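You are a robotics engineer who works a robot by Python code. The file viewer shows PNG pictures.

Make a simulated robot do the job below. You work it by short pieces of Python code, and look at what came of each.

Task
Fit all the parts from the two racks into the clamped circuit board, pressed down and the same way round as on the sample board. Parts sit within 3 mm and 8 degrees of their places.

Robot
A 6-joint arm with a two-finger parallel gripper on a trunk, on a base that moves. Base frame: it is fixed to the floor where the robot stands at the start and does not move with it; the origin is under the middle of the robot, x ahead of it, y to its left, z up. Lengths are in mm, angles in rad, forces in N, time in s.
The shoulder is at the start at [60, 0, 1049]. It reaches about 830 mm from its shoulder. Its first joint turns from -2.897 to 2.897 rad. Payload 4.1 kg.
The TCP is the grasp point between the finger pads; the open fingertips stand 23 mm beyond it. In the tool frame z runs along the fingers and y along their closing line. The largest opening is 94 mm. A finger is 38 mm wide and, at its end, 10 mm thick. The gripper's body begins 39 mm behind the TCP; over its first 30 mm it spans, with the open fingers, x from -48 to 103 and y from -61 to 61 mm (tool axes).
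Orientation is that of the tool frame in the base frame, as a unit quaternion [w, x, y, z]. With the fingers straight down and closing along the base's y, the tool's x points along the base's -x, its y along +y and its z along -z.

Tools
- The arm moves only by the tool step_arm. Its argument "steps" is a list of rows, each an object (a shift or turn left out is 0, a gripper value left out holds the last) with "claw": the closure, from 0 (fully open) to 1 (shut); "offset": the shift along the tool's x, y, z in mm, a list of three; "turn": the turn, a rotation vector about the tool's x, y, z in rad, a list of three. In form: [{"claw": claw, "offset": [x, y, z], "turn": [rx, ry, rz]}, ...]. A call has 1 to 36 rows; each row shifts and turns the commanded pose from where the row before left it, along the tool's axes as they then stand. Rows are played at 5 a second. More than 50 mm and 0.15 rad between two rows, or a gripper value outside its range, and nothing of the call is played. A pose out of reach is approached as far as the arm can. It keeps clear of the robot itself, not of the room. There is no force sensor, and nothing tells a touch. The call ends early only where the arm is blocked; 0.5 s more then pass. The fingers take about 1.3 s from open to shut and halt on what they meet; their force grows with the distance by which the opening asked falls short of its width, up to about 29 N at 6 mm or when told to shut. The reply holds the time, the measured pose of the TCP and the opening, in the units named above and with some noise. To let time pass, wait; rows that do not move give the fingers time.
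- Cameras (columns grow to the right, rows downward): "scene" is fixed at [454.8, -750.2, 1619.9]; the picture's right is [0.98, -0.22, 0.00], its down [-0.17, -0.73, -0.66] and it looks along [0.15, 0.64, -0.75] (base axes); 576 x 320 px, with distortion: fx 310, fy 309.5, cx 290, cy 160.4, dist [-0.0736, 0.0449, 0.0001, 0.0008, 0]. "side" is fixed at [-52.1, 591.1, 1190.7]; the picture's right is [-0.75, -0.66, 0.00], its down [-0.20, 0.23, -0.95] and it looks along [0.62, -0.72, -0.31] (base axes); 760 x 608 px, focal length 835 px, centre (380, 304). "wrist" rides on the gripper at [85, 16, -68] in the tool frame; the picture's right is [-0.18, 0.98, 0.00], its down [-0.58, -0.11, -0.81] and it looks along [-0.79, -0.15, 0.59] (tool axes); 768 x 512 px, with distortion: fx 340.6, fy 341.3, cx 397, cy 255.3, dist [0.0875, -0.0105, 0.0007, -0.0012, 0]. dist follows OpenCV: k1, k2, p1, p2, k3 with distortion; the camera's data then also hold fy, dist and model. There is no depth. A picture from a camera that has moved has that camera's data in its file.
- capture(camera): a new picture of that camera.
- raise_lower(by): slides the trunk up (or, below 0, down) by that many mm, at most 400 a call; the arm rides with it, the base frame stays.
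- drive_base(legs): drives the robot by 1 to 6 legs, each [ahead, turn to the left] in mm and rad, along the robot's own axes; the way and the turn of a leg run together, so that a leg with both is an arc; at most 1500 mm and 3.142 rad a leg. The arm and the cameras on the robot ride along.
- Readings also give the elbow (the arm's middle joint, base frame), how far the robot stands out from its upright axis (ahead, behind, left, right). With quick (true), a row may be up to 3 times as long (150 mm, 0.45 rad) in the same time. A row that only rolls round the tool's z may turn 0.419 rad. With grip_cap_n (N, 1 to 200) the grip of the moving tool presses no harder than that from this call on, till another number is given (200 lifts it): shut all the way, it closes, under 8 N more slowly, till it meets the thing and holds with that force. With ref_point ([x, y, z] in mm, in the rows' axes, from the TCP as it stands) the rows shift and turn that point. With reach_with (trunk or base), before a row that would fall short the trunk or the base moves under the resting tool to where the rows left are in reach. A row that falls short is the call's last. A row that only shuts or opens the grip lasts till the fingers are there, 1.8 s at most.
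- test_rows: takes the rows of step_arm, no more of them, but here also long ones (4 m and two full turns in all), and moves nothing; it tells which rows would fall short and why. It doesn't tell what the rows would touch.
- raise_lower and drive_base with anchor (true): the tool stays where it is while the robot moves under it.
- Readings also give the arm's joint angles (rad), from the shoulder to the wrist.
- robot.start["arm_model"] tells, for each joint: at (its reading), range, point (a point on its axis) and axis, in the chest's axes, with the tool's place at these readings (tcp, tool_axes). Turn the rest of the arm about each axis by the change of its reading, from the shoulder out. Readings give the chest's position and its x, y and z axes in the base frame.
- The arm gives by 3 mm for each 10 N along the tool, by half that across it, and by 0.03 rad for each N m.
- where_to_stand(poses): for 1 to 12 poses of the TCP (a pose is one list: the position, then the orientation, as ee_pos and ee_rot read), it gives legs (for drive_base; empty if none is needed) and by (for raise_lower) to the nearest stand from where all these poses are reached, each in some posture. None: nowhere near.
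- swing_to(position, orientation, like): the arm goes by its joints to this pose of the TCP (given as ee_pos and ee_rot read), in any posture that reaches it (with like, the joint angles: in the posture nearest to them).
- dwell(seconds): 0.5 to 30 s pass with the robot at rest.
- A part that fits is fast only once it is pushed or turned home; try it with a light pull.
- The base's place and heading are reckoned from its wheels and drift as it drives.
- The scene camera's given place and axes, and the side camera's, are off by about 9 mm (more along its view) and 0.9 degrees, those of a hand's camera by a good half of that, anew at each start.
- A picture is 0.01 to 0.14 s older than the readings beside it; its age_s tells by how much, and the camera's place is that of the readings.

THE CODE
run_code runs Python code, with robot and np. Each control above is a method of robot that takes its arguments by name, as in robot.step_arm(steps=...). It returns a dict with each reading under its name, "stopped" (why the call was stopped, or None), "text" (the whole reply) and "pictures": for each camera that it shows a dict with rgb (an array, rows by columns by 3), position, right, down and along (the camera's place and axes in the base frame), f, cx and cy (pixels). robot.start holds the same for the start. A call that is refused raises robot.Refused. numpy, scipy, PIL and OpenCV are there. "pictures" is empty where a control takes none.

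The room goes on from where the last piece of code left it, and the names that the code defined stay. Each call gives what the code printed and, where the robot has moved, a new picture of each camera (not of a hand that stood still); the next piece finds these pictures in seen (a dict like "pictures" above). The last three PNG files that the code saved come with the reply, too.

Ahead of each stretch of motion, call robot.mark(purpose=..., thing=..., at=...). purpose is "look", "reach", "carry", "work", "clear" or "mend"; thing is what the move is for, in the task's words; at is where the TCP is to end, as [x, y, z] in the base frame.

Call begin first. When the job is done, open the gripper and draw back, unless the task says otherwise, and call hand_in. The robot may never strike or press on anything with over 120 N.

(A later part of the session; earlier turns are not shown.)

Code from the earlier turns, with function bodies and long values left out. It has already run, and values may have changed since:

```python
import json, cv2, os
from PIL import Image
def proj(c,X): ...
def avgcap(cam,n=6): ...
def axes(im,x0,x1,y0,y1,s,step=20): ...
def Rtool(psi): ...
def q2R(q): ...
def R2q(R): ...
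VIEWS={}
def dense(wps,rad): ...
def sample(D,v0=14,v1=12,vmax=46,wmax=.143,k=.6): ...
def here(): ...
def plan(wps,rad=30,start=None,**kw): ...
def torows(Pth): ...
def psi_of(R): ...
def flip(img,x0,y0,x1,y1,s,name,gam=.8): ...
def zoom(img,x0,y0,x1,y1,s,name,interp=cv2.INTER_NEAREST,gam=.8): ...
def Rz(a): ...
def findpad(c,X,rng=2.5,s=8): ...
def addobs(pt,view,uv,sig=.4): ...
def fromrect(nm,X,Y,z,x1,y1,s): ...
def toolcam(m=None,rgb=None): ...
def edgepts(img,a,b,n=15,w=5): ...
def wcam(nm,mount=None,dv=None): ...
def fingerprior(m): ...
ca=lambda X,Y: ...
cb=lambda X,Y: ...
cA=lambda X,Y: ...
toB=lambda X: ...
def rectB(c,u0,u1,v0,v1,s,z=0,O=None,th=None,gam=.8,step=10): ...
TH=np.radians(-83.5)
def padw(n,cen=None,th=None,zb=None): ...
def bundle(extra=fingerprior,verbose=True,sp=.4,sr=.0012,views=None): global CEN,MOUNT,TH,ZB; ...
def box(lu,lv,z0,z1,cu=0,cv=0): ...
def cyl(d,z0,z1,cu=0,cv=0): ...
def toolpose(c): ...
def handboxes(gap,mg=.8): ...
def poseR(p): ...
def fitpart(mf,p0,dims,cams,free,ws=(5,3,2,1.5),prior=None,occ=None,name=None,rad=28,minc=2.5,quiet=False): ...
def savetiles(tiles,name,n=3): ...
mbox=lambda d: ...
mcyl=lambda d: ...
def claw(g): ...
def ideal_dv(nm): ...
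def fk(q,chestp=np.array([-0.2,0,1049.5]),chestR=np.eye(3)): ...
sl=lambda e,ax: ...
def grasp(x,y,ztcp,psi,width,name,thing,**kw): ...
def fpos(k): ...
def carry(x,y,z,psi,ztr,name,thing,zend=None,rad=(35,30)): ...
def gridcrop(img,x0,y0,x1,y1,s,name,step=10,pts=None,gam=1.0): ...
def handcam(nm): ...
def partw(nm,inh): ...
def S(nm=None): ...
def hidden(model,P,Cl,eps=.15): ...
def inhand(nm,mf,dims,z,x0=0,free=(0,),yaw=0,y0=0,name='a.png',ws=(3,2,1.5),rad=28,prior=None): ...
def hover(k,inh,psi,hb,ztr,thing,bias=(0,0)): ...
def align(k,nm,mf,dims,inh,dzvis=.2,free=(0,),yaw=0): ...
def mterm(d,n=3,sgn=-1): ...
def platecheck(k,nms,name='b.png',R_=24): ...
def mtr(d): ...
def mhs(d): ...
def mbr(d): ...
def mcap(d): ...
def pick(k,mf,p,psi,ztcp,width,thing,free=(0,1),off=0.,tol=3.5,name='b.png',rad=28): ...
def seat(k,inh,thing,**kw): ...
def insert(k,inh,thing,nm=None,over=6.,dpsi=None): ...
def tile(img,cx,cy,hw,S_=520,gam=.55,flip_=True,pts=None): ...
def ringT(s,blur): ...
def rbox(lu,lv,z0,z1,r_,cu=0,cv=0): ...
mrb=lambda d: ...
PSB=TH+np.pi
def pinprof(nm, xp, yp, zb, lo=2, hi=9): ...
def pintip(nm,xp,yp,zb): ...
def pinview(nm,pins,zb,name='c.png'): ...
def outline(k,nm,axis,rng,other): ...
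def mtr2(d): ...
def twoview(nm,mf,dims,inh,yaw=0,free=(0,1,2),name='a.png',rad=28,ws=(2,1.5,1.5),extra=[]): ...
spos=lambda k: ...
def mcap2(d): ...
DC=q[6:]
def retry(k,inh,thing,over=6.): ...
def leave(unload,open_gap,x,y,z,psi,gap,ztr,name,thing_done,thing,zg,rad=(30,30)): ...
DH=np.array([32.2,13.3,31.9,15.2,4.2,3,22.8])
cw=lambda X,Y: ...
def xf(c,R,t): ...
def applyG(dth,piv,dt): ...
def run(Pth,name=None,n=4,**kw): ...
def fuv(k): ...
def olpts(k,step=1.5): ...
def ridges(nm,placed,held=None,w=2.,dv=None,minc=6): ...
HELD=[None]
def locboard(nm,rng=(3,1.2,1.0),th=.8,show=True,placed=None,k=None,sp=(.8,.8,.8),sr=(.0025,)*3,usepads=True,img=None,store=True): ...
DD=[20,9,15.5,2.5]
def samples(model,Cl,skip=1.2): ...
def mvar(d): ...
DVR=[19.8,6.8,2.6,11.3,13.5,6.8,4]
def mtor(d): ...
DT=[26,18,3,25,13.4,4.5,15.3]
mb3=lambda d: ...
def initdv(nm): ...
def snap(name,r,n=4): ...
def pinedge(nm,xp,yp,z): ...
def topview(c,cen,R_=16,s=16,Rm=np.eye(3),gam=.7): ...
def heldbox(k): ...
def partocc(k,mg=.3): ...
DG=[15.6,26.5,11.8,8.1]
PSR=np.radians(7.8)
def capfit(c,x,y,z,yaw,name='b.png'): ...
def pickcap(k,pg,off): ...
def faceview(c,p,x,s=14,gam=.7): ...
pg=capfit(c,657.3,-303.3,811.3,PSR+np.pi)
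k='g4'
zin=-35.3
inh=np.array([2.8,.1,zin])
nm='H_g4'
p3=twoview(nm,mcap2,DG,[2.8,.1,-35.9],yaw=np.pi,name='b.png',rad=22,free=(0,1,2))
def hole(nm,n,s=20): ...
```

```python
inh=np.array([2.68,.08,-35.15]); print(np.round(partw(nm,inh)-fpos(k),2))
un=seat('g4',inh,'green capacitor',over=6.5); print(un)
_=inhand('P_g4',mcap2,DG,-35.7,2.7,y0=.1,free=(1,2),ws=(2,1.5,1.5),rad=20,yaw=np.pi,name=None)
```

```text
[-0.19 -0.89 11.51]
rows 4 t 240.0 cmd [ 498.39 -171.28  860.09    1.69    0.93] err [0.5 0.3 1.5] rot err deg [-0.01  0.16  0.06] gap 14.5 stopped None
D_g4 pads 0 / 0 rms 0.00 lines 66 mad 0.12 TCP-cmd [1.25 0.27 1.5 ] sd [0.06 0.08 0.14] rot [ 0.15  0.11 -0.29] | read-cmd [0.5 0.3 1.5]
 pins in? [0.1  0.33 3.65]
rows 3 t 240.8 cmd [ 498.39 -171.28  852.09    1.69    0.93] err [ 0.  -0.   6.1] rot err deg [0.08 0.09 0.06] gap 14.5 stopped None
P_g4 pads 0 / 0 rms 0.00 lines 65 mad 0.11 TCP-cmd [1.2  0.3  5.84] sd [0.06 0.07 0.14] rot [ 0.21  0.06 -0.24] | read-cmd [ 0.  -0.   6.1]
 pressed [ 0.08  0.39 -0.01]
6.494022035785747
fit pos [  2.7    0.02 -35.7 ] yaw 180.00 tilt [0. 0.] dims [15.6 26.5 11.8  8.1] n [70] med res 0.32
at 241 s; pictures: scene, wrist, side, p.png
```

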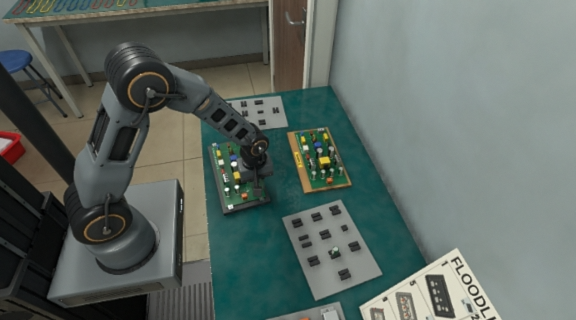

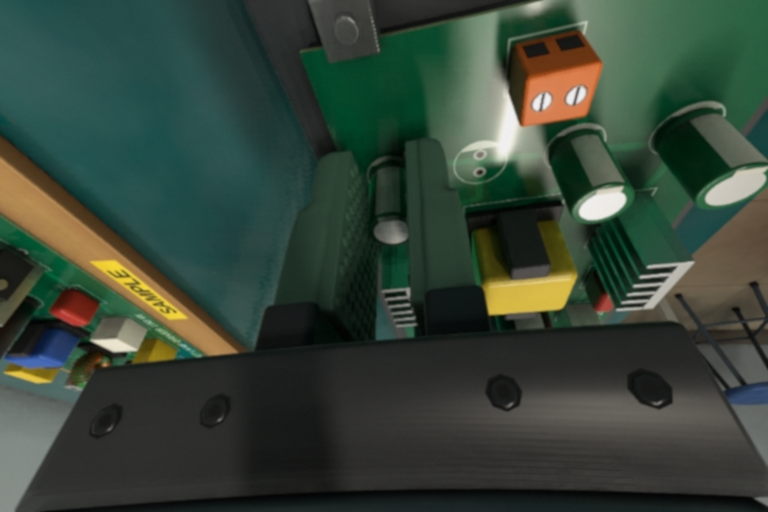

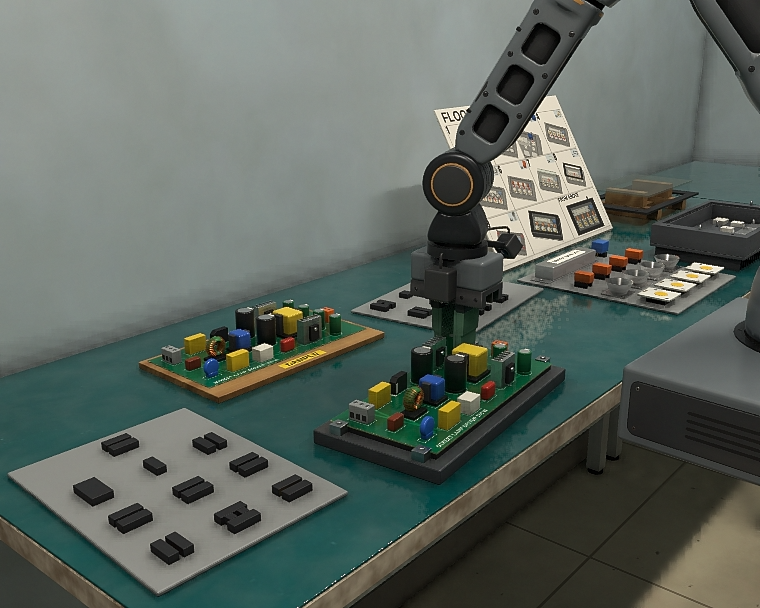

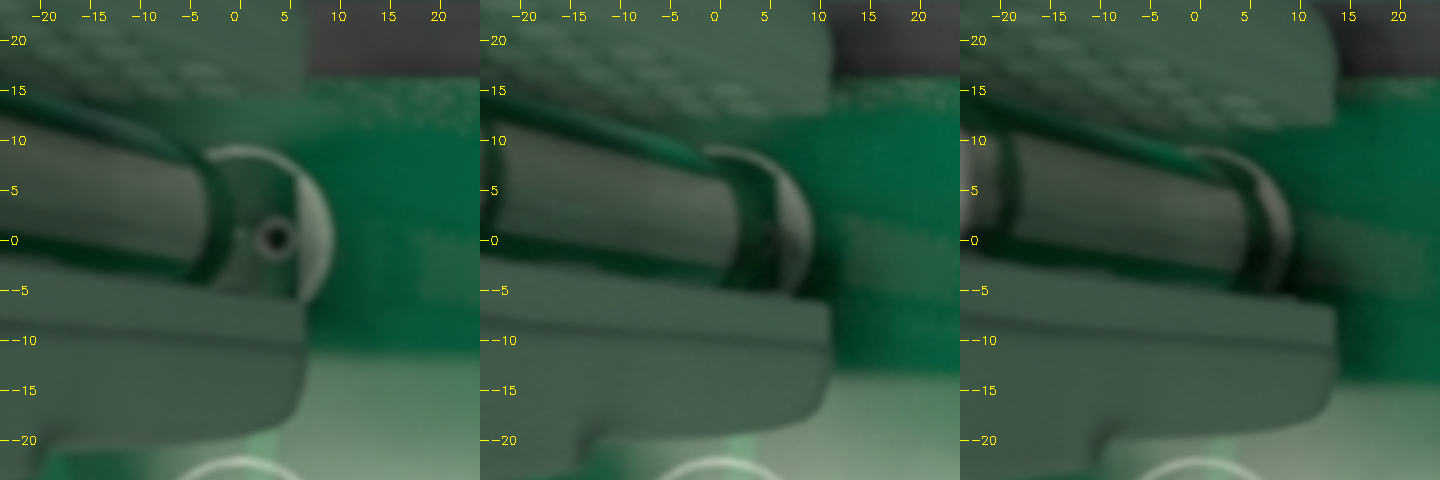

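```python
r=leave(un,27,671.4,-425.7,882,PSR,27,912,'A_g3','green capacitor','green capacitor',848)
c=wcam('A_g3'); print(np.round(toolpose(c)[1],2))
pg=capfit(c,673.5,-425.2,811.3,PSR+np.pi)
savetiles([topview(c,pg[:3]+[0,0,DG[1]],R_=10,s=26,Rm=Rz(PSR))],'c.png')
```

```text
rows 2 t 241.7 cmd [ 498.39 -171.28  858.58    1.69    0.71] err [ 0.   0.1 -0.5] rot err deg [-0.01  0.16  0.06] gap 26.5 stopped None
rows 14 t 245.0 cmd [ 671.4  -425.7   882.      0.14    0.71] err [ 1.4  0.2 -0.3] rot err deg [-0.02  0.34 -0.08] gap 26.5 stopped None
[ 672.2  -425.4   881.92]
fit pos [ 673.48 -426.23  811.37] yaw 187.80 tilt [0. 0.] dims [15.6 26.5 11.8  8.1] n [130] med res 0.20
at 245 s; pictures: scene, wrist, side, b.png, c.png
```

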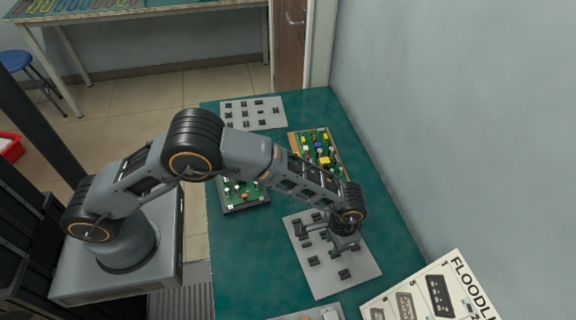

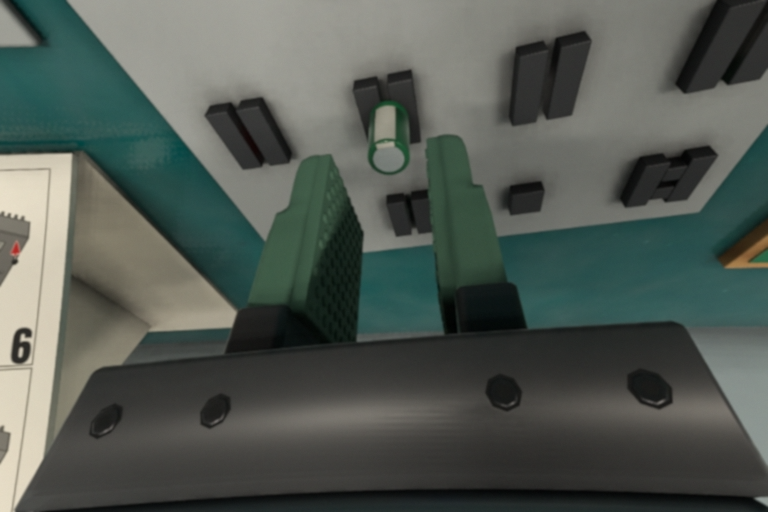

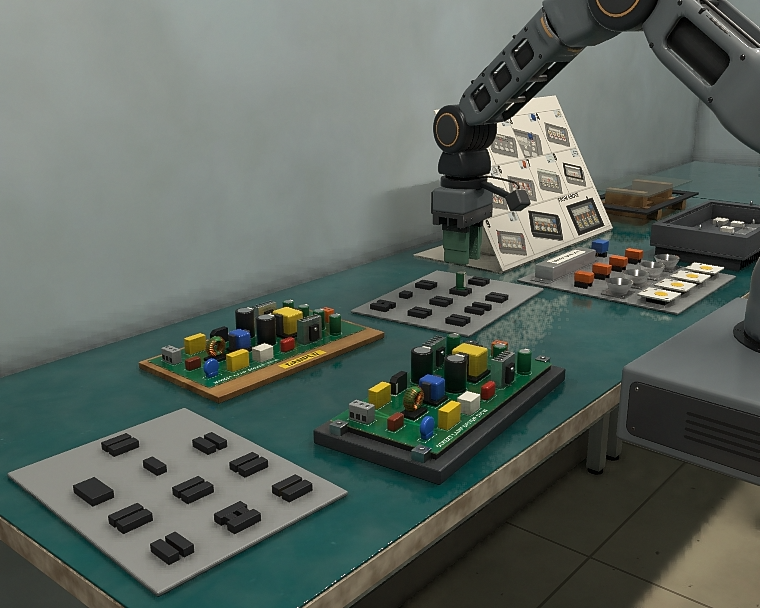

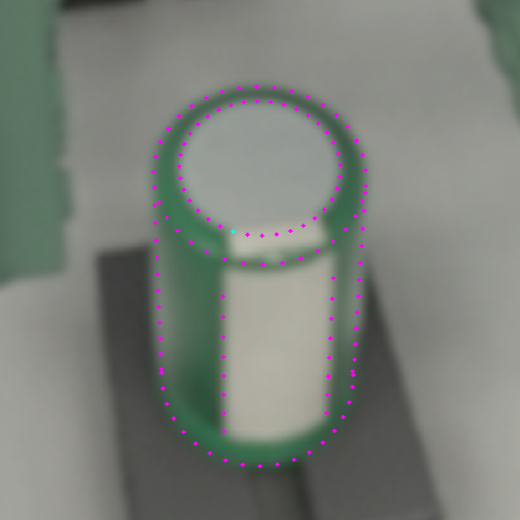

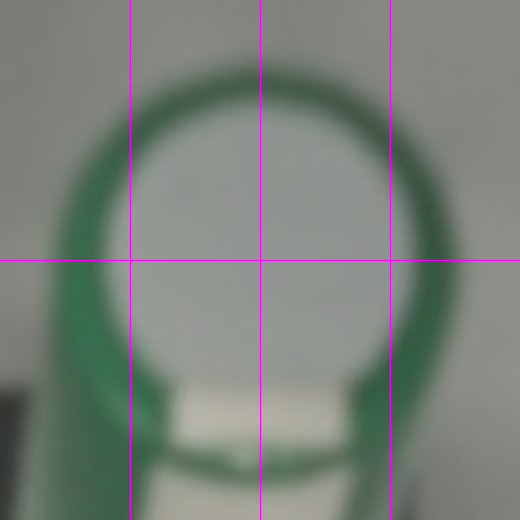

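```python
pi_=pickcap('g3',pg,1.1)
for z0 in(-35.4,-35.9): p=inhand('G_g3',mcap2,DG,z0,pi_[0]-.5,y0=.1,free=(0,1),ws=(3,2,1.5),rad=20,yaw=np.pi,name=None)
```

```text
part - TCP [  1.28  -0.83 -70.55]
rows 5 t 246.9 cmd [ 671.59 -426.68  848.      0.14    0.93] err [ 0.3  0.4 -0. ] rot err deg [-0.02  0.23  0.03] gap 14.8 stopped None
fit pos [  2.4   -0.22 -36.55] yaw 180.00 tilt [0. 0.] dims [15.6 26.5 11.8  8.1] n [76] med res 0.22
fit pos [  1.98  -0.15 -36.17] yaw 179.54 tilt [0. 0.] dims [15.6 26.5 11.8  8.1] n [77] med res 0.25
fit pos [  1.12   0.09 -35.4 ] yaw 180.00 tilt [0. 0.] dims [15.6 26.5 11.8  8.1] n [78] med res 0.30
fit pos [  1.71  -0.06 -35.9 ] yaw 180.00 tilt [0. 0.] dims [15.6 26.5 11.8  8.1] n [78] med res 0.26
at 247 s; pictures: scene, wrist, side, a.png, c.png
```

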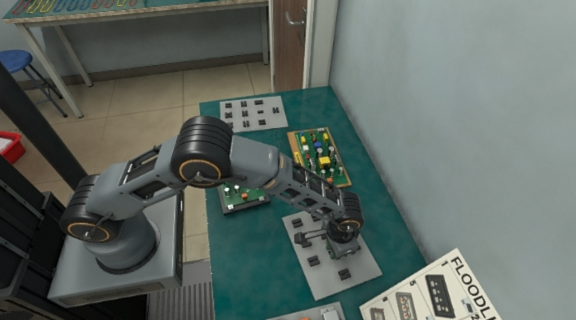

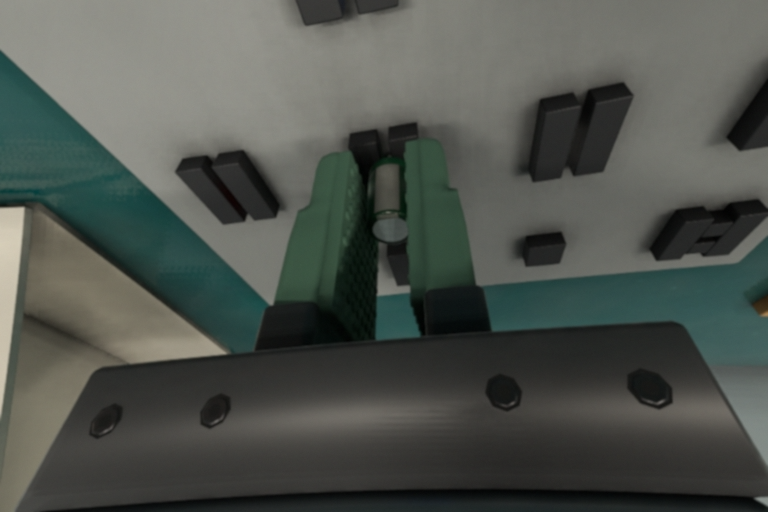

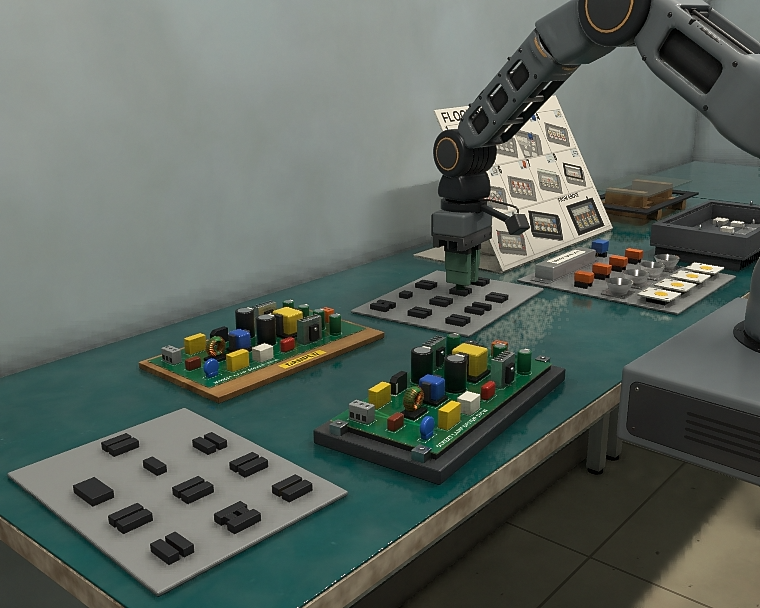

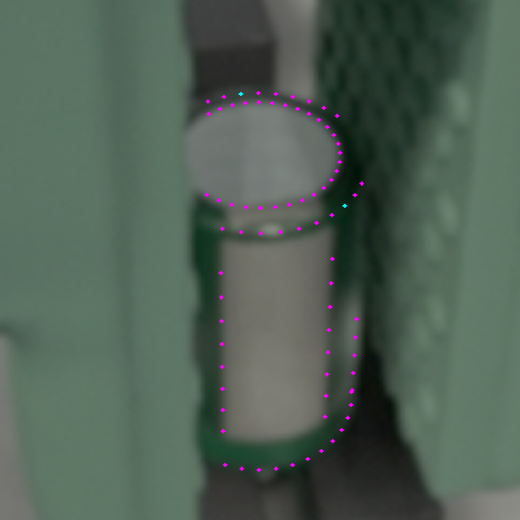

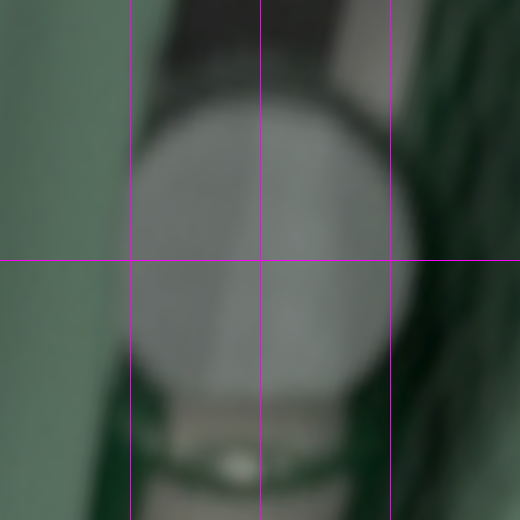

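```python
k='g3'; zin=-35.0; HELD[0]=zin; inh=np.array([1.3,.08,zin]); nm='H_g3'
r=hover(k,inh,PSB,15.5,916,'green capacitor',bias=(1.25,.2))
VIEWS[nm]['rgb']=avgcap('wrist',10)[0]['rgb']; locboard(nm,img='p.png')
p3=twoview(nm,mcap2,DG,[1.3,.1,-35.6],yaw=np.pi,name='b.png',rad=22,free=(0,1,2))
p4=twoview(nm,mcap2,DG,[1.3,.1,-35.6],yaw=np.pi,name=None,rad=22,free=(0,2,3))
pinview(nm,[(p3[0]-3.75,p3[1])],p3[2]+.55)
print([(p_,hole(nm,p_)) for p_ in['g31']])
```

```text
rows 15 t 250.4 cmd [ 467.25 -173.72  873.3     1.69    0.93] err [0.9 0.3 0.3] rot err deg [ 0.    0.   -0.01] gap 14.7 stopped None
H_g3 pads 0 / 0 rms 0.00 lines 35 mad 0.02 TCP-cmd [ 1.61  0.89 -0.39] sd [0.14 0.1  0.19] rot [ 0.1   0.02 -0.31] | read-cmd [0.9 0.3 0.3]
part vs footprint [ 0.35  0.75 15.12]
H_g3 pads 0 / 0 rms 0.00 lines 35 mad 0.01 TCP-cmd [ 1.6   0.88 -0.37] sd [0.14 0.1  0.19] rot [ 0.11  0.02 -0.31] | read-cmd [0.9 0.3 0.3]
fit pos [  1.06   0.19 -35.25] yaw 180.00 tilt [0. 0.] dims [15.6 26.5 11.8  8.1] n [77, 54] med res 0.32
fit pos [  1.33   0.1  -35.44] yaw 180.70 tilt [0. 0.] dims [15.6 26.5 11.8  8.1] n [76, 56] med res 0.36
[('g31', array([-0.04,  0.06]))]
at 250 s; pictures: scene, wrist, side, p.png, b.png, c.png
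```

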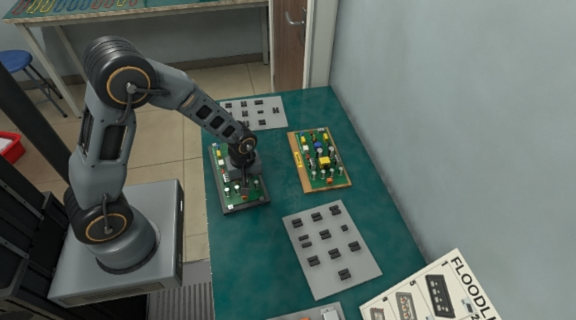

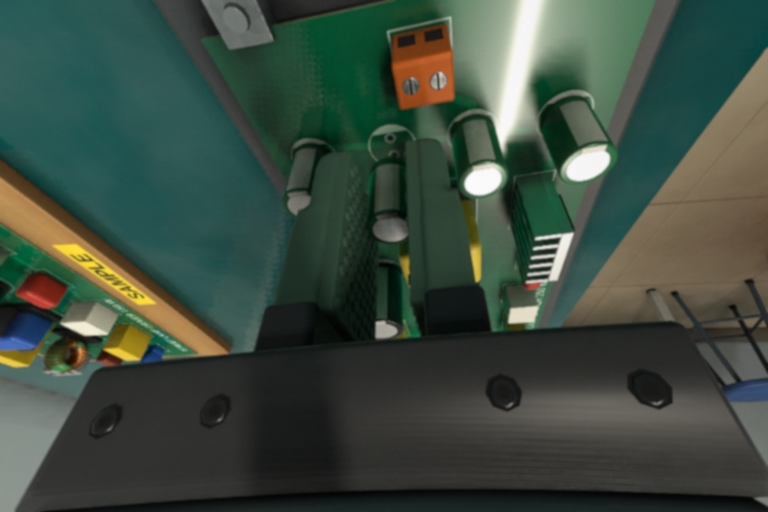

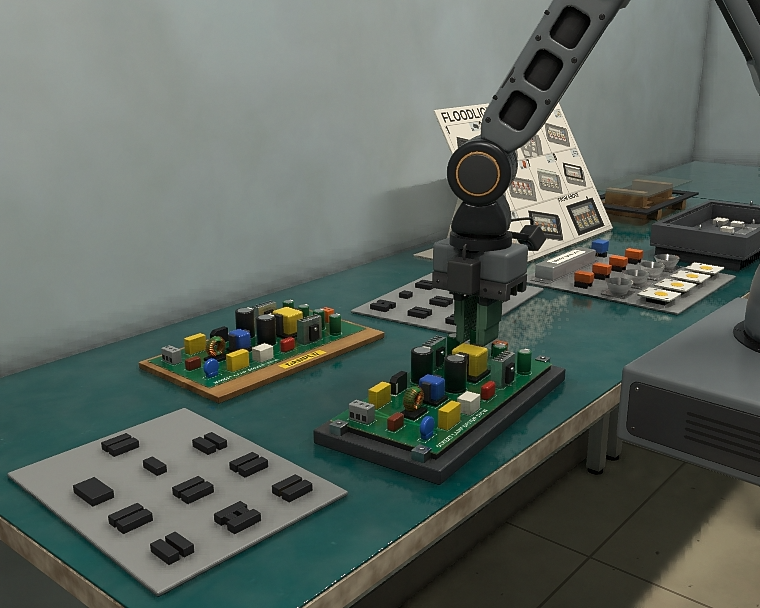

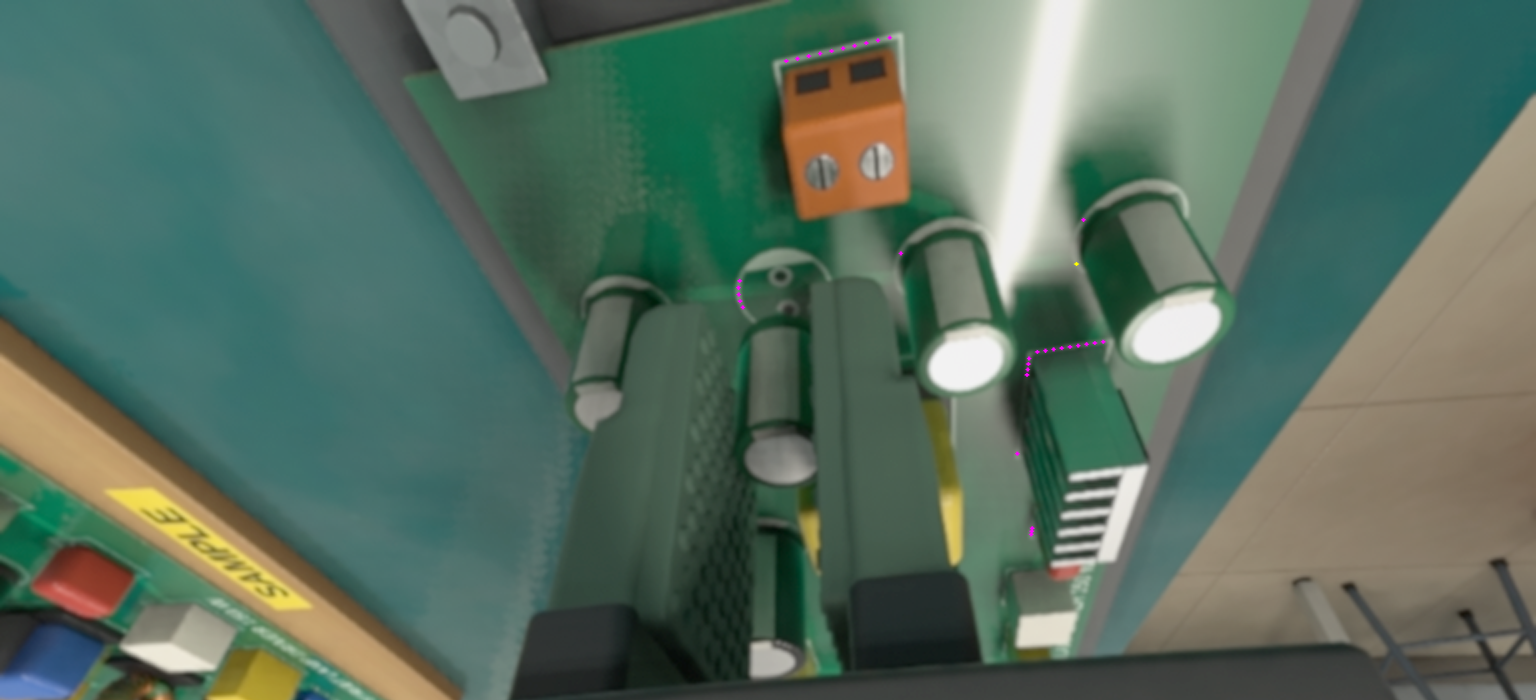

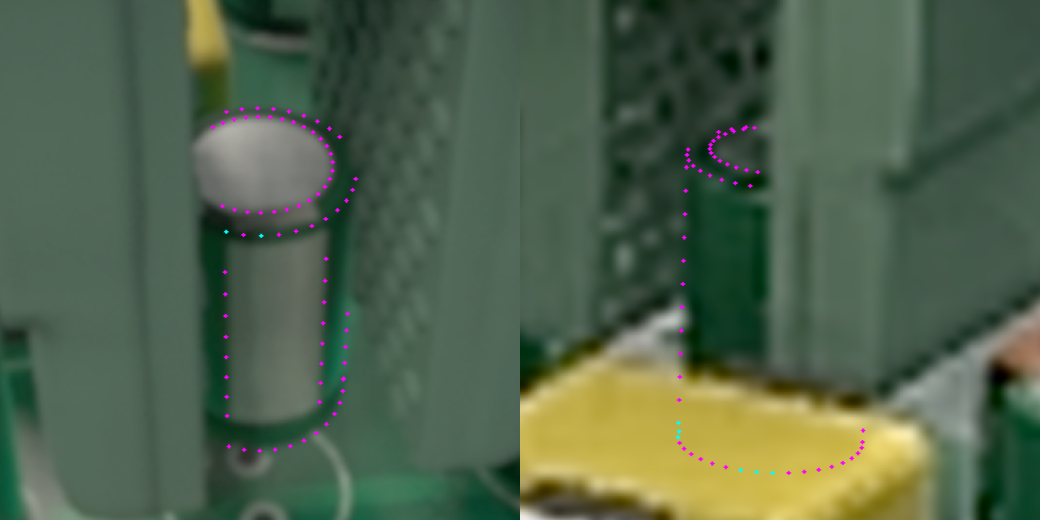

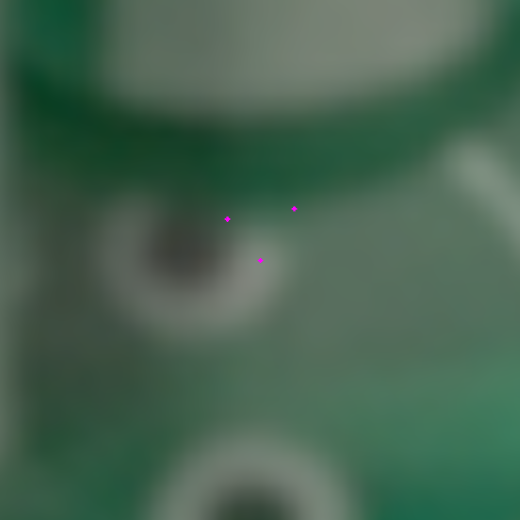

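```python
for n in['H_hsnear','H_g4','P_g4','H_g3']:
    for g_ in['g1','g2']:
        p=fitpart(mcap2,[*(fpos(g_)-[0,0,.55]),TH,0,0],DG,[wcam(n)],(0,1),ws=(2,1.5,1.5),rad=20,quiet=True)
        print(n,g_,np.round(((p[:3]-fpos(g_))@Rz(TH))[:2],2),end=' | ')
    print()
```

```text
H_hsnear g1 [-0.32  0.17] | H_hsnear g2 [0.05 0.23] | 
H_g4 g1 [-0.34 -0.11] | H_g4 g2 [-0.38 -0.16] | 
P_g4 g1 [-0.23 -0.08] | P_g4 g2 [-0.33 -0.17] | 
H_g3 g1 [-0.45 -0.18] | H_g3 g2 [-0.45 -0.04] |
at 250 s; pictures: none, as the robot has not moved
```

```python
inh=np.array([1.2,.1,-35.0]); print(np.round(partw(nm,inh)-fpos(k),2))
un=seat('g3',inh,'green capacitor',over=6.5); print(un)
_=inhand('P_g3',mcap2,DG,-35.5,1.25,y0=.1,free=(1,2),ws=(2,1.5,1.5),rad=20,yaw=np.pi,name=None)
```

```text
[ 0.34  0.64 15.13]
rows 5 t 251.8 cmd [ 466.9  -174.36  859.67    1.69    0.93] err [0.1 0.5 2. ] rot err deg [-0.08 -0.09  0.09] gap 14.7 stopped None
D_g3 pads 0 / 0 rms 0.00 lines 28 mad 0.11 TCP-cmd [1.91 0.95 2.04] sd [0.18 0.1  0.31] rot [ 0.07  0.02 -0.13] | read-cmd [0.1 0.5 2. ]
 pins in? [0.29 0.05 3.91]
rows 3 t 252.5 cmd [ 466.9  -174.36  851.67    1.69    0.93] err [ 1.6 -0.2  8.1] rot err deg [-0.08 -0.09  0.09] gap 14.7 stopped None
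P_g3 pads 0 / 0 rms 0.00 lines 29 mad 0.10 TCP-cmd [1.85 0.94 6.6 ] sd [0.17 0.1  0.33] rot [-0.04 -0.13 -0.09] | read-cmd [ 1.6 -0.2  8.1]
 pressed [ 0.32 -0.03  0.47]
6.966668531867185
fit pos [  1.25   0.07 -35.46] yaw 180.00 tilt [0. 0.] dims [15.6 26.5 11.8  8.1] n [73] med res 0.28
at 253 s; pictures: scene, wrist, side, p.png
```

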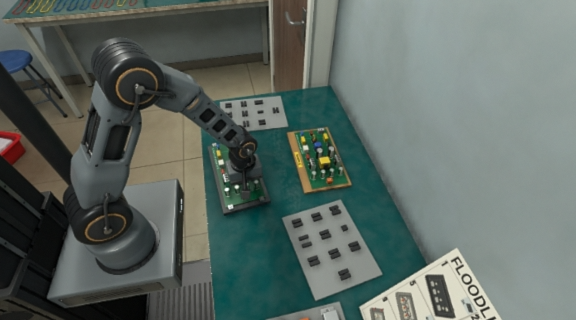

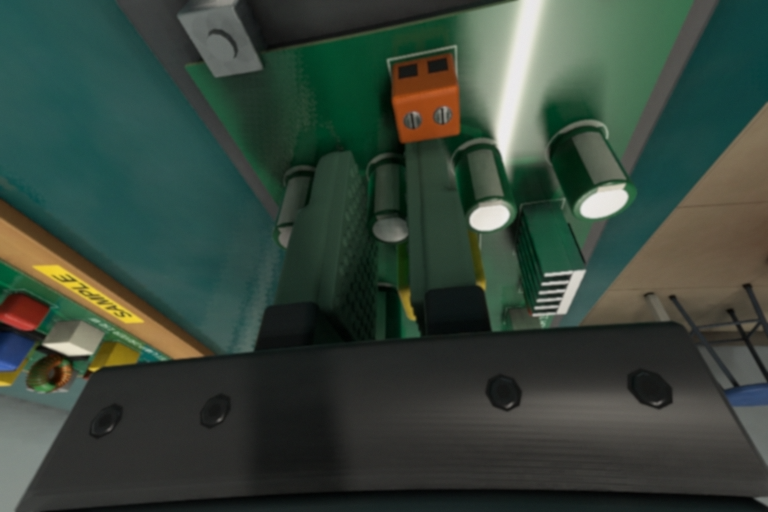

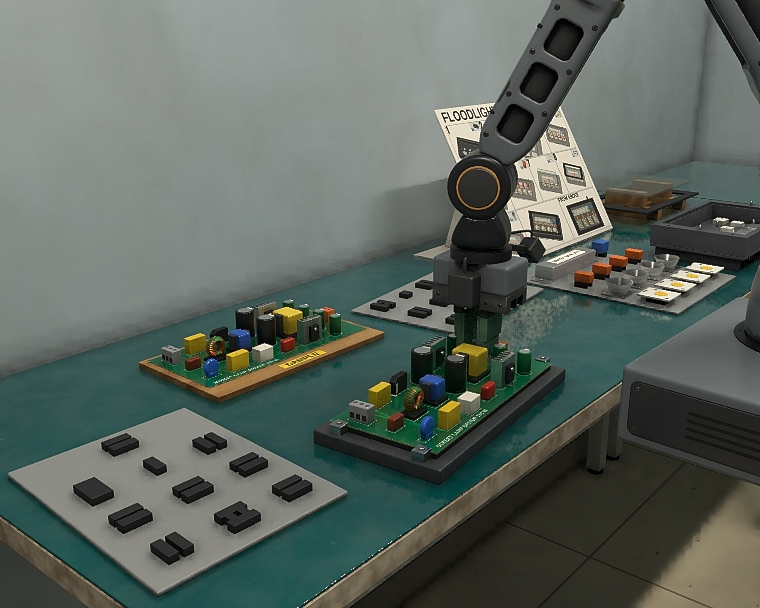

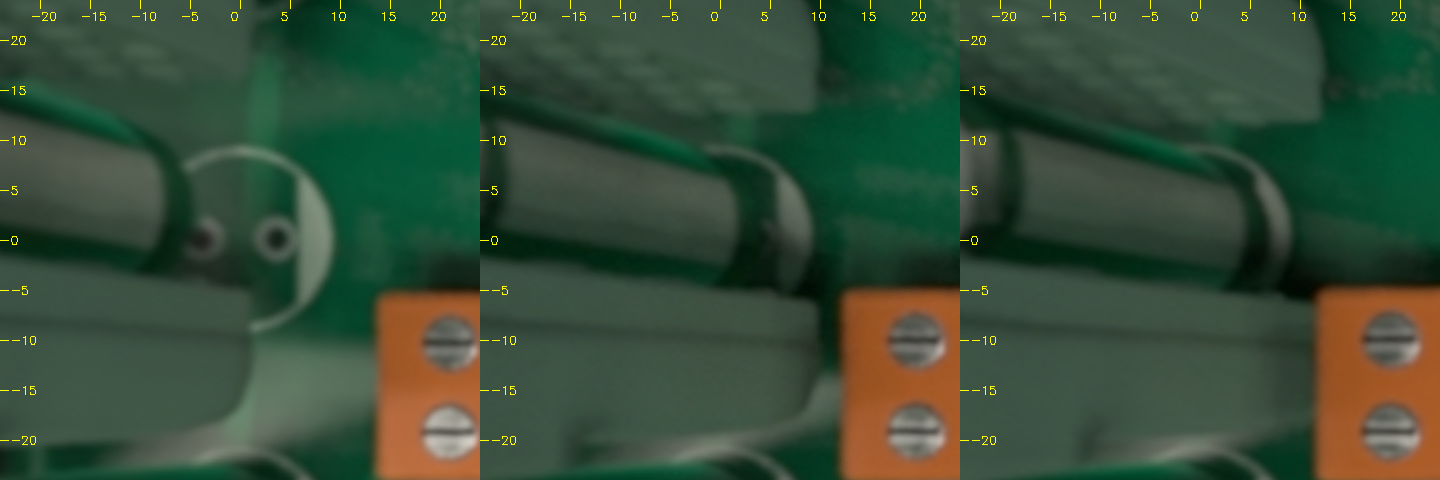

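```python
h=np.array(here()); robot.mark(purpose='clear',thing='green capacitor',at=[469.,-240.,950.])
u=h+[0,0,un-.3,0,0]; o=u.copy(); o[4]=claw(19.2); run([u,o]); h=here()
Pth=plan([[h[0],h[1],925,h[3],h[4]],[469,-240,950,h[3],h[4]]],rad=28,v0=10,v1=10,k=.7)
i=int(np.argmax(Pth[:,2]>915))+2; print(np.round(Pth,1),i); assert i<len(Pth)
Pth[i:,4]=0
Pth=np.vstack([Pth,Pth[-1],Pth[-1],Pth[-1]])
print(robot.test_rows(steps=torows(Pth))['text'])
r=run(Pth,'END',n=10)
c=VIEWS['END']; Image.fromarray(cv2.resize(np.ascontiguousarray((255*(c['rgb'][:340,190:600]/255.)**.8).astype(np.uint8)[::-1,::-1]),None,fx=3.4,fy=3.4,interpolation=cv2.INTER_CUBIC)).save('a.png')
sc=dict(S(),rgb=avgcap('side',12)[0]['rgb'])
zoom(sc['rgb'],130,290,570,490,3.5,'b.png',cv2.INTER_CUBIC)
```

```text
rows 2 t 253.6 cmd [ 466.9  -174.36  858.34    1.69    0.8 ] err [ 1.3 -0.5  1.5] rot err deg [-0.08 -0.09  0.09] gap 19.8 stopped None
[[ 466.9 -174.4  872.7    1.7    0.8]
 [ 466.9 -174.5  901.3    1.7    0.8]
 [ 467.7 -199.8  934.7    1.7    0.8]
 [ 468.6 -226.6  944.9    1.7    0.8]
 [ 469.  -240.   950.     1.7    0.8]] 4
every row is in reach
rows 8 t 255.5 cmd [ 469.   -240.    950.      1.69    0.  ] err [1.  0.8 0.9] rot err deg [-0.26  0.23  0.09] gap 93.7 stopped None
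at 256 s; pictures: scene, wrist, side, a.png, b.png
```

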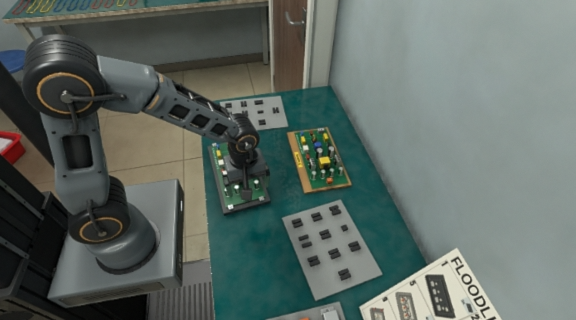

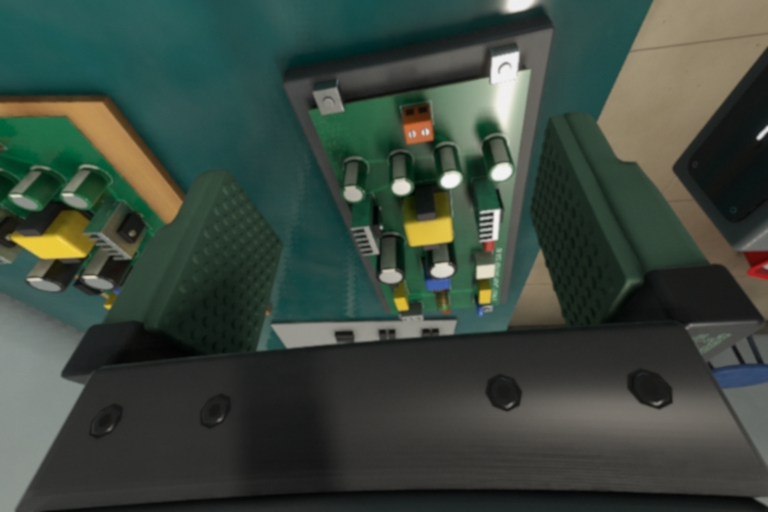

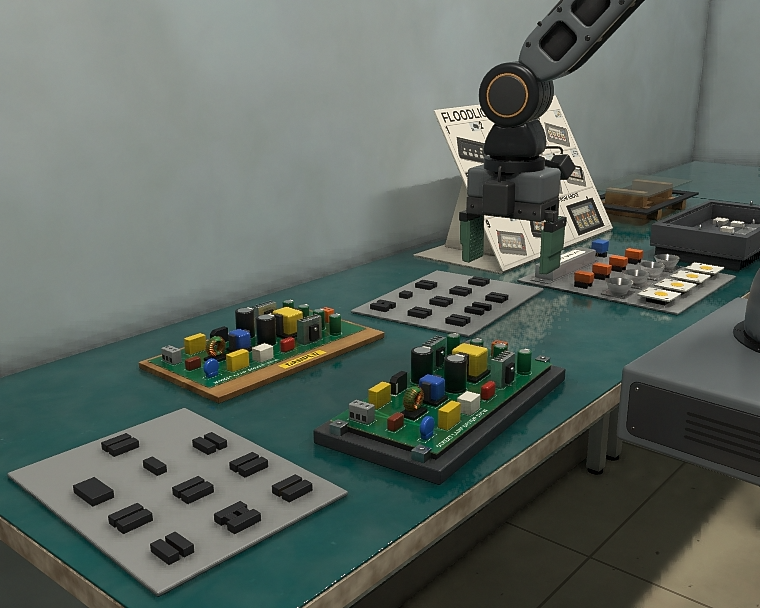

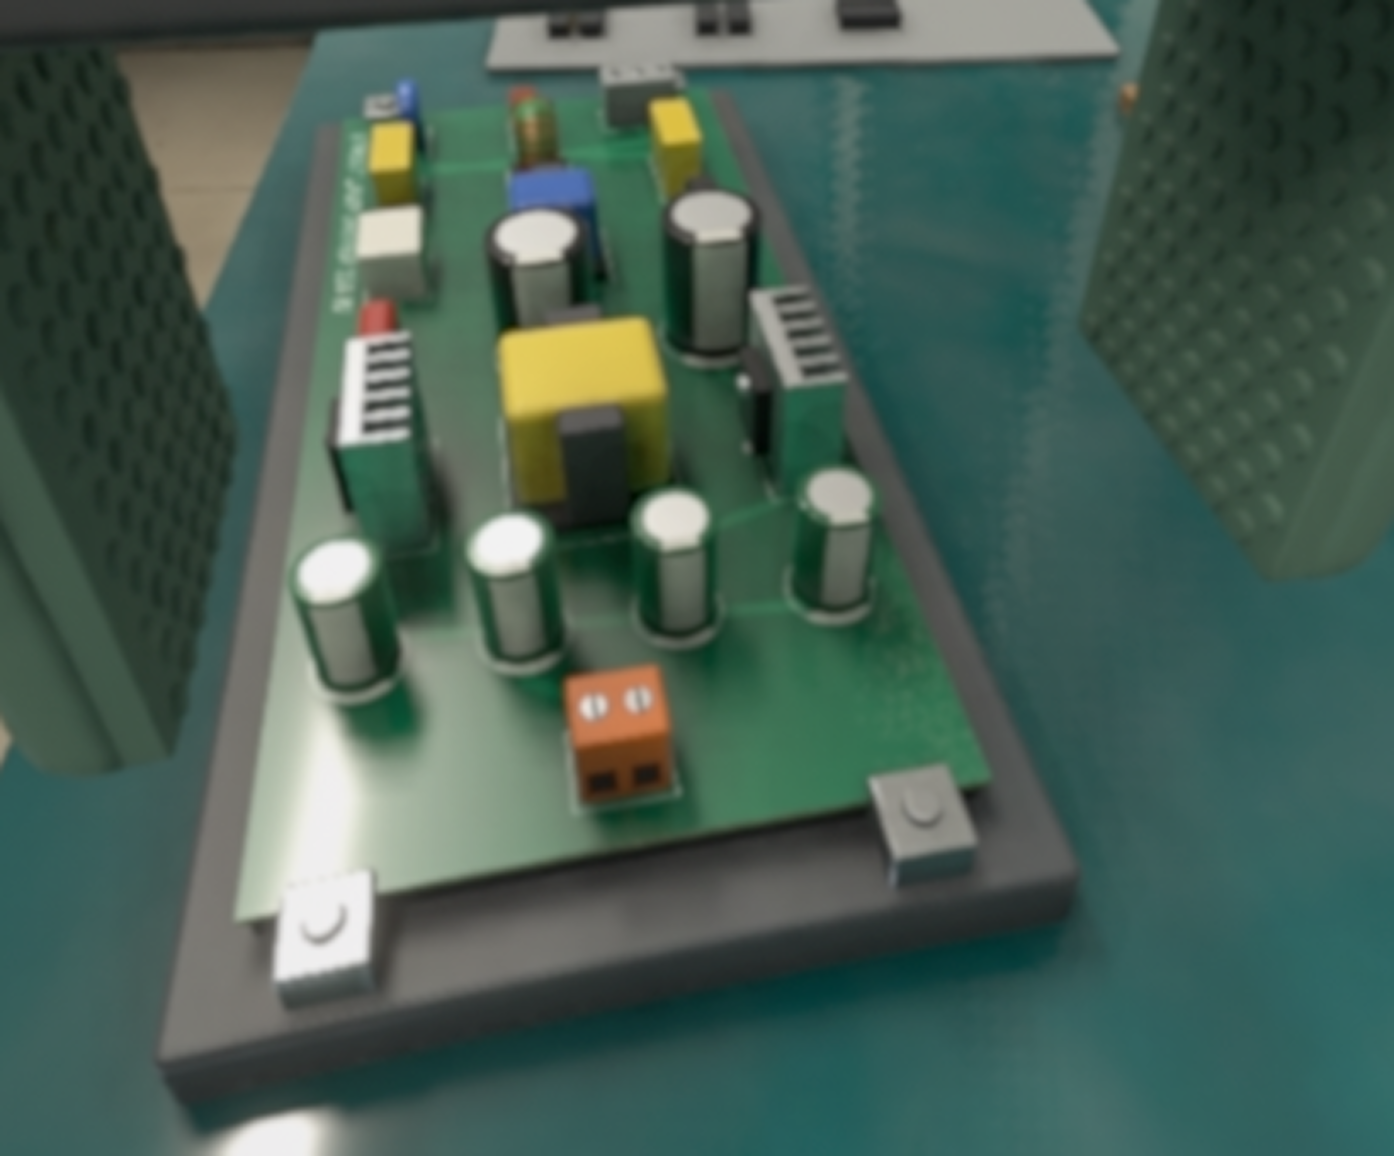

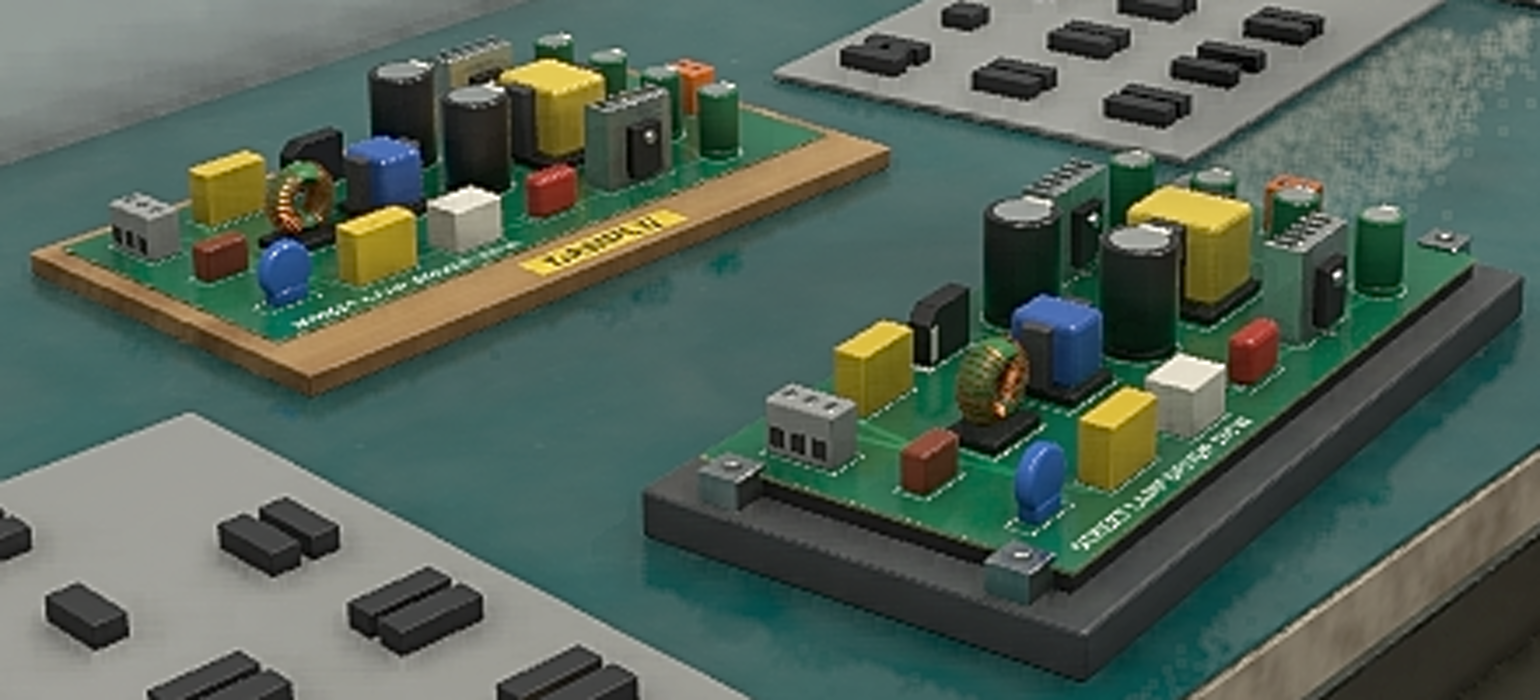

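```python
HELD[0]=-20; locboard('END',k='none'); ce=wcam('END'); T_=[]
def chk(k,mf,dims,cams,dz=0,dv=0,free=(0,1,2),rad=24):
    f=fpos(k)+Rz(TH)@[0,dv,0]+[0,0,dz]
    p=fitpart(mf,[*f,TH,0,0],dims,cams,free,ws=(2.5,1.5,1.5),rad=rad,quiet=True); T_.append(fitpart.tiles[0])
    print(k,'du dv dz',np.round((p[:3]-f)@Rz(TH),2),'yaw %.1f'%np.degrees(p[3]-TH))
for g_ in['g1','g2','g3','g4']: chk(g_,mcap2,DG,[ce,sc],-.55,free=(0,1,2,3))
for g_ in['capfar','capmid']: chk(g_,mcap2,DC,[ce,sc],-.5,free=(0,1,2,3))
for g_ in['hsfar','hsnear']: chk(g_,mhs,DH,[ce,sc],0,.4,free=(0,1,2,3))
chk('var',mvar,DVR,[wcam('P_toroid'),wcam('H_toroid'),sc],free=(0,1,2,3))
chk('relay',mbox,[21,16,15],[wcam('P_capmid'),ce,sc],free=(0,1,2,3))
chk('red',mrb,DD,[wcam('P_capmid'),sc],1.,free=(0,1,2))
chk('toroid',mtor,DT,[sc,ce],free=(0,1,2))
savetiles([cv2.resize(t,(380,380)) for t in T_],'a.png',n=4)
```

```text
END pads 0 / 0 rms 0.00 lines 0 mad 0.00 TCP-cmd [0.8  0.3  0.44] sd [0.8 0.8 0.8] rot [-0.25  0.42  0.08] | read-cmd [1.  0.8 0.9]
g1 du dv dz [-0.3  -0.98  0.6 ] yaw -1.2
g2 du dv dz [-0.3  -1.17  0.43] yaw -0.7
g3 du dv dz [-0.37 -0.84  0.54] yaw 1.3
g4 du dv dz [-0.42 -0.31  0.58] yaw -0.8
capfar du dv dz [-1.17 -0.72  0.74] yaw -2.2
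capmid du dv dz [-0.45 -0.77  0.55] yaw -3.1
hsfar du dv dz [-0.65 -0.8   0.  ] yaw -0.3
hsnear du dv dz [-0.54 -0.73  0.71] yaw -0.7
var du dv dz [-0.07 -0.24  0.22] yaw -0.8
relay du dv dz [-0.05  0.04  0.61] yaw 0.1
red du dv dz [ 0.34  0.3  -0.84] yaw 0.0
toroid du dv dz [-0.18 -0.41  0.61] yaw 0.0
at 256 s; pictures: a.png
```

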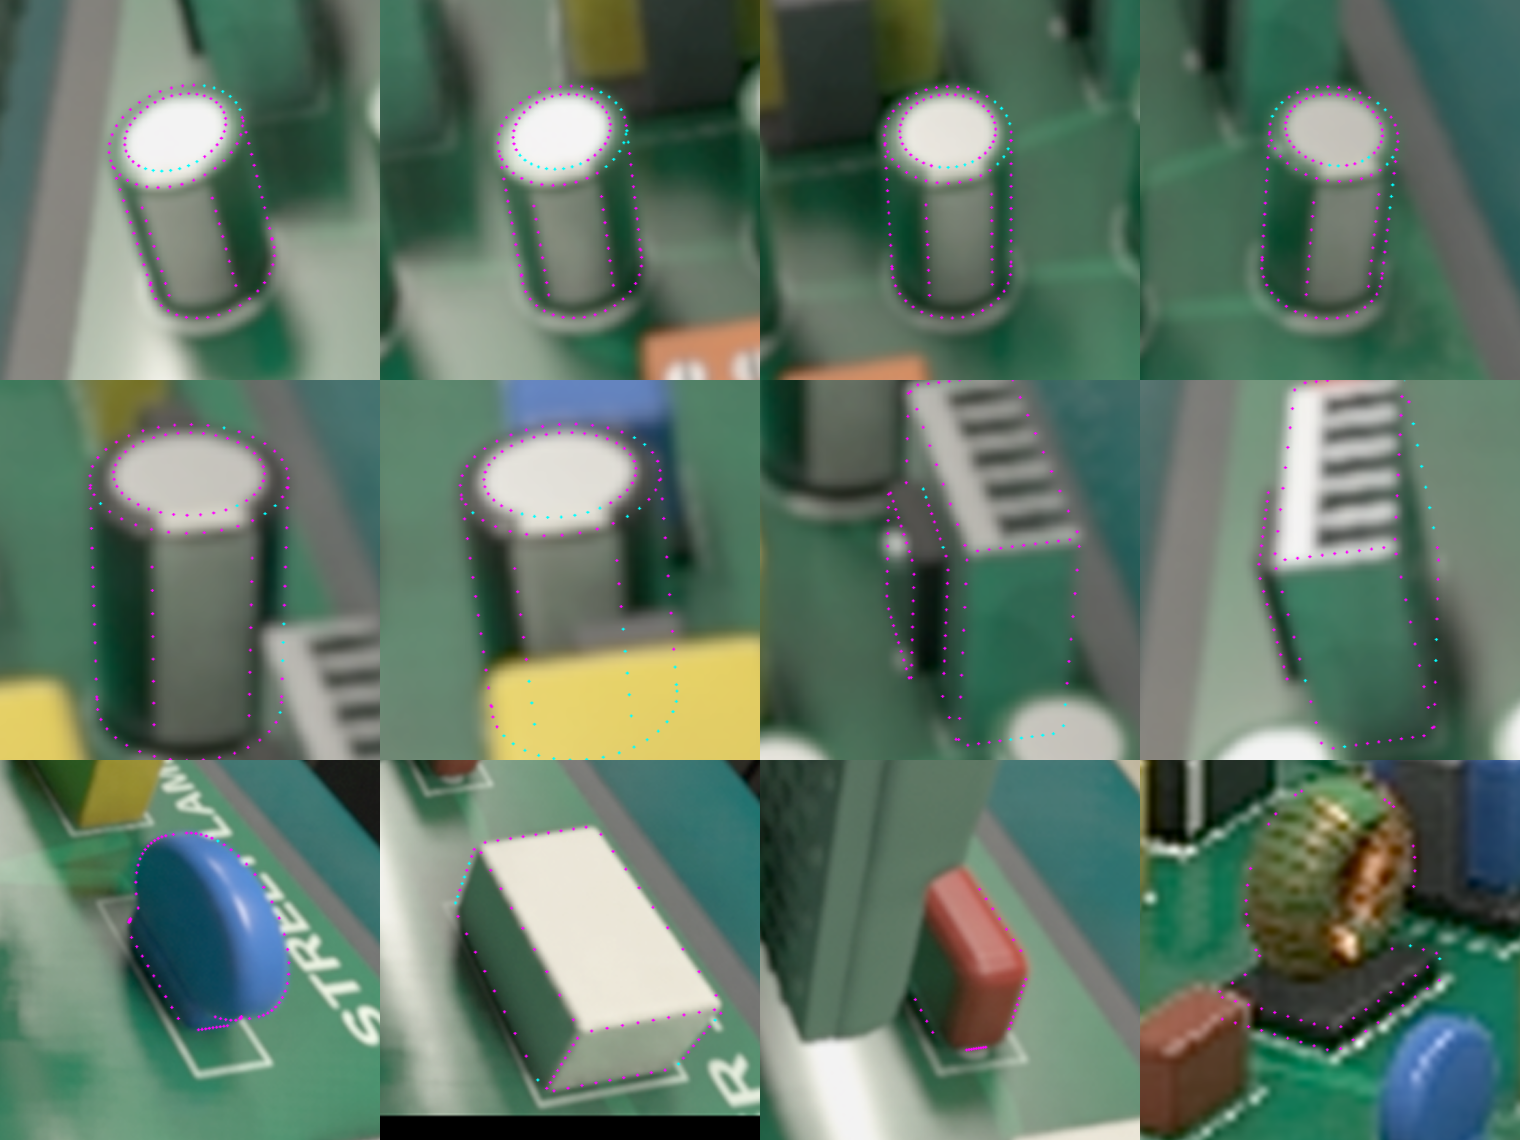

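Request:
hand_in()

```text
Handed in.
```

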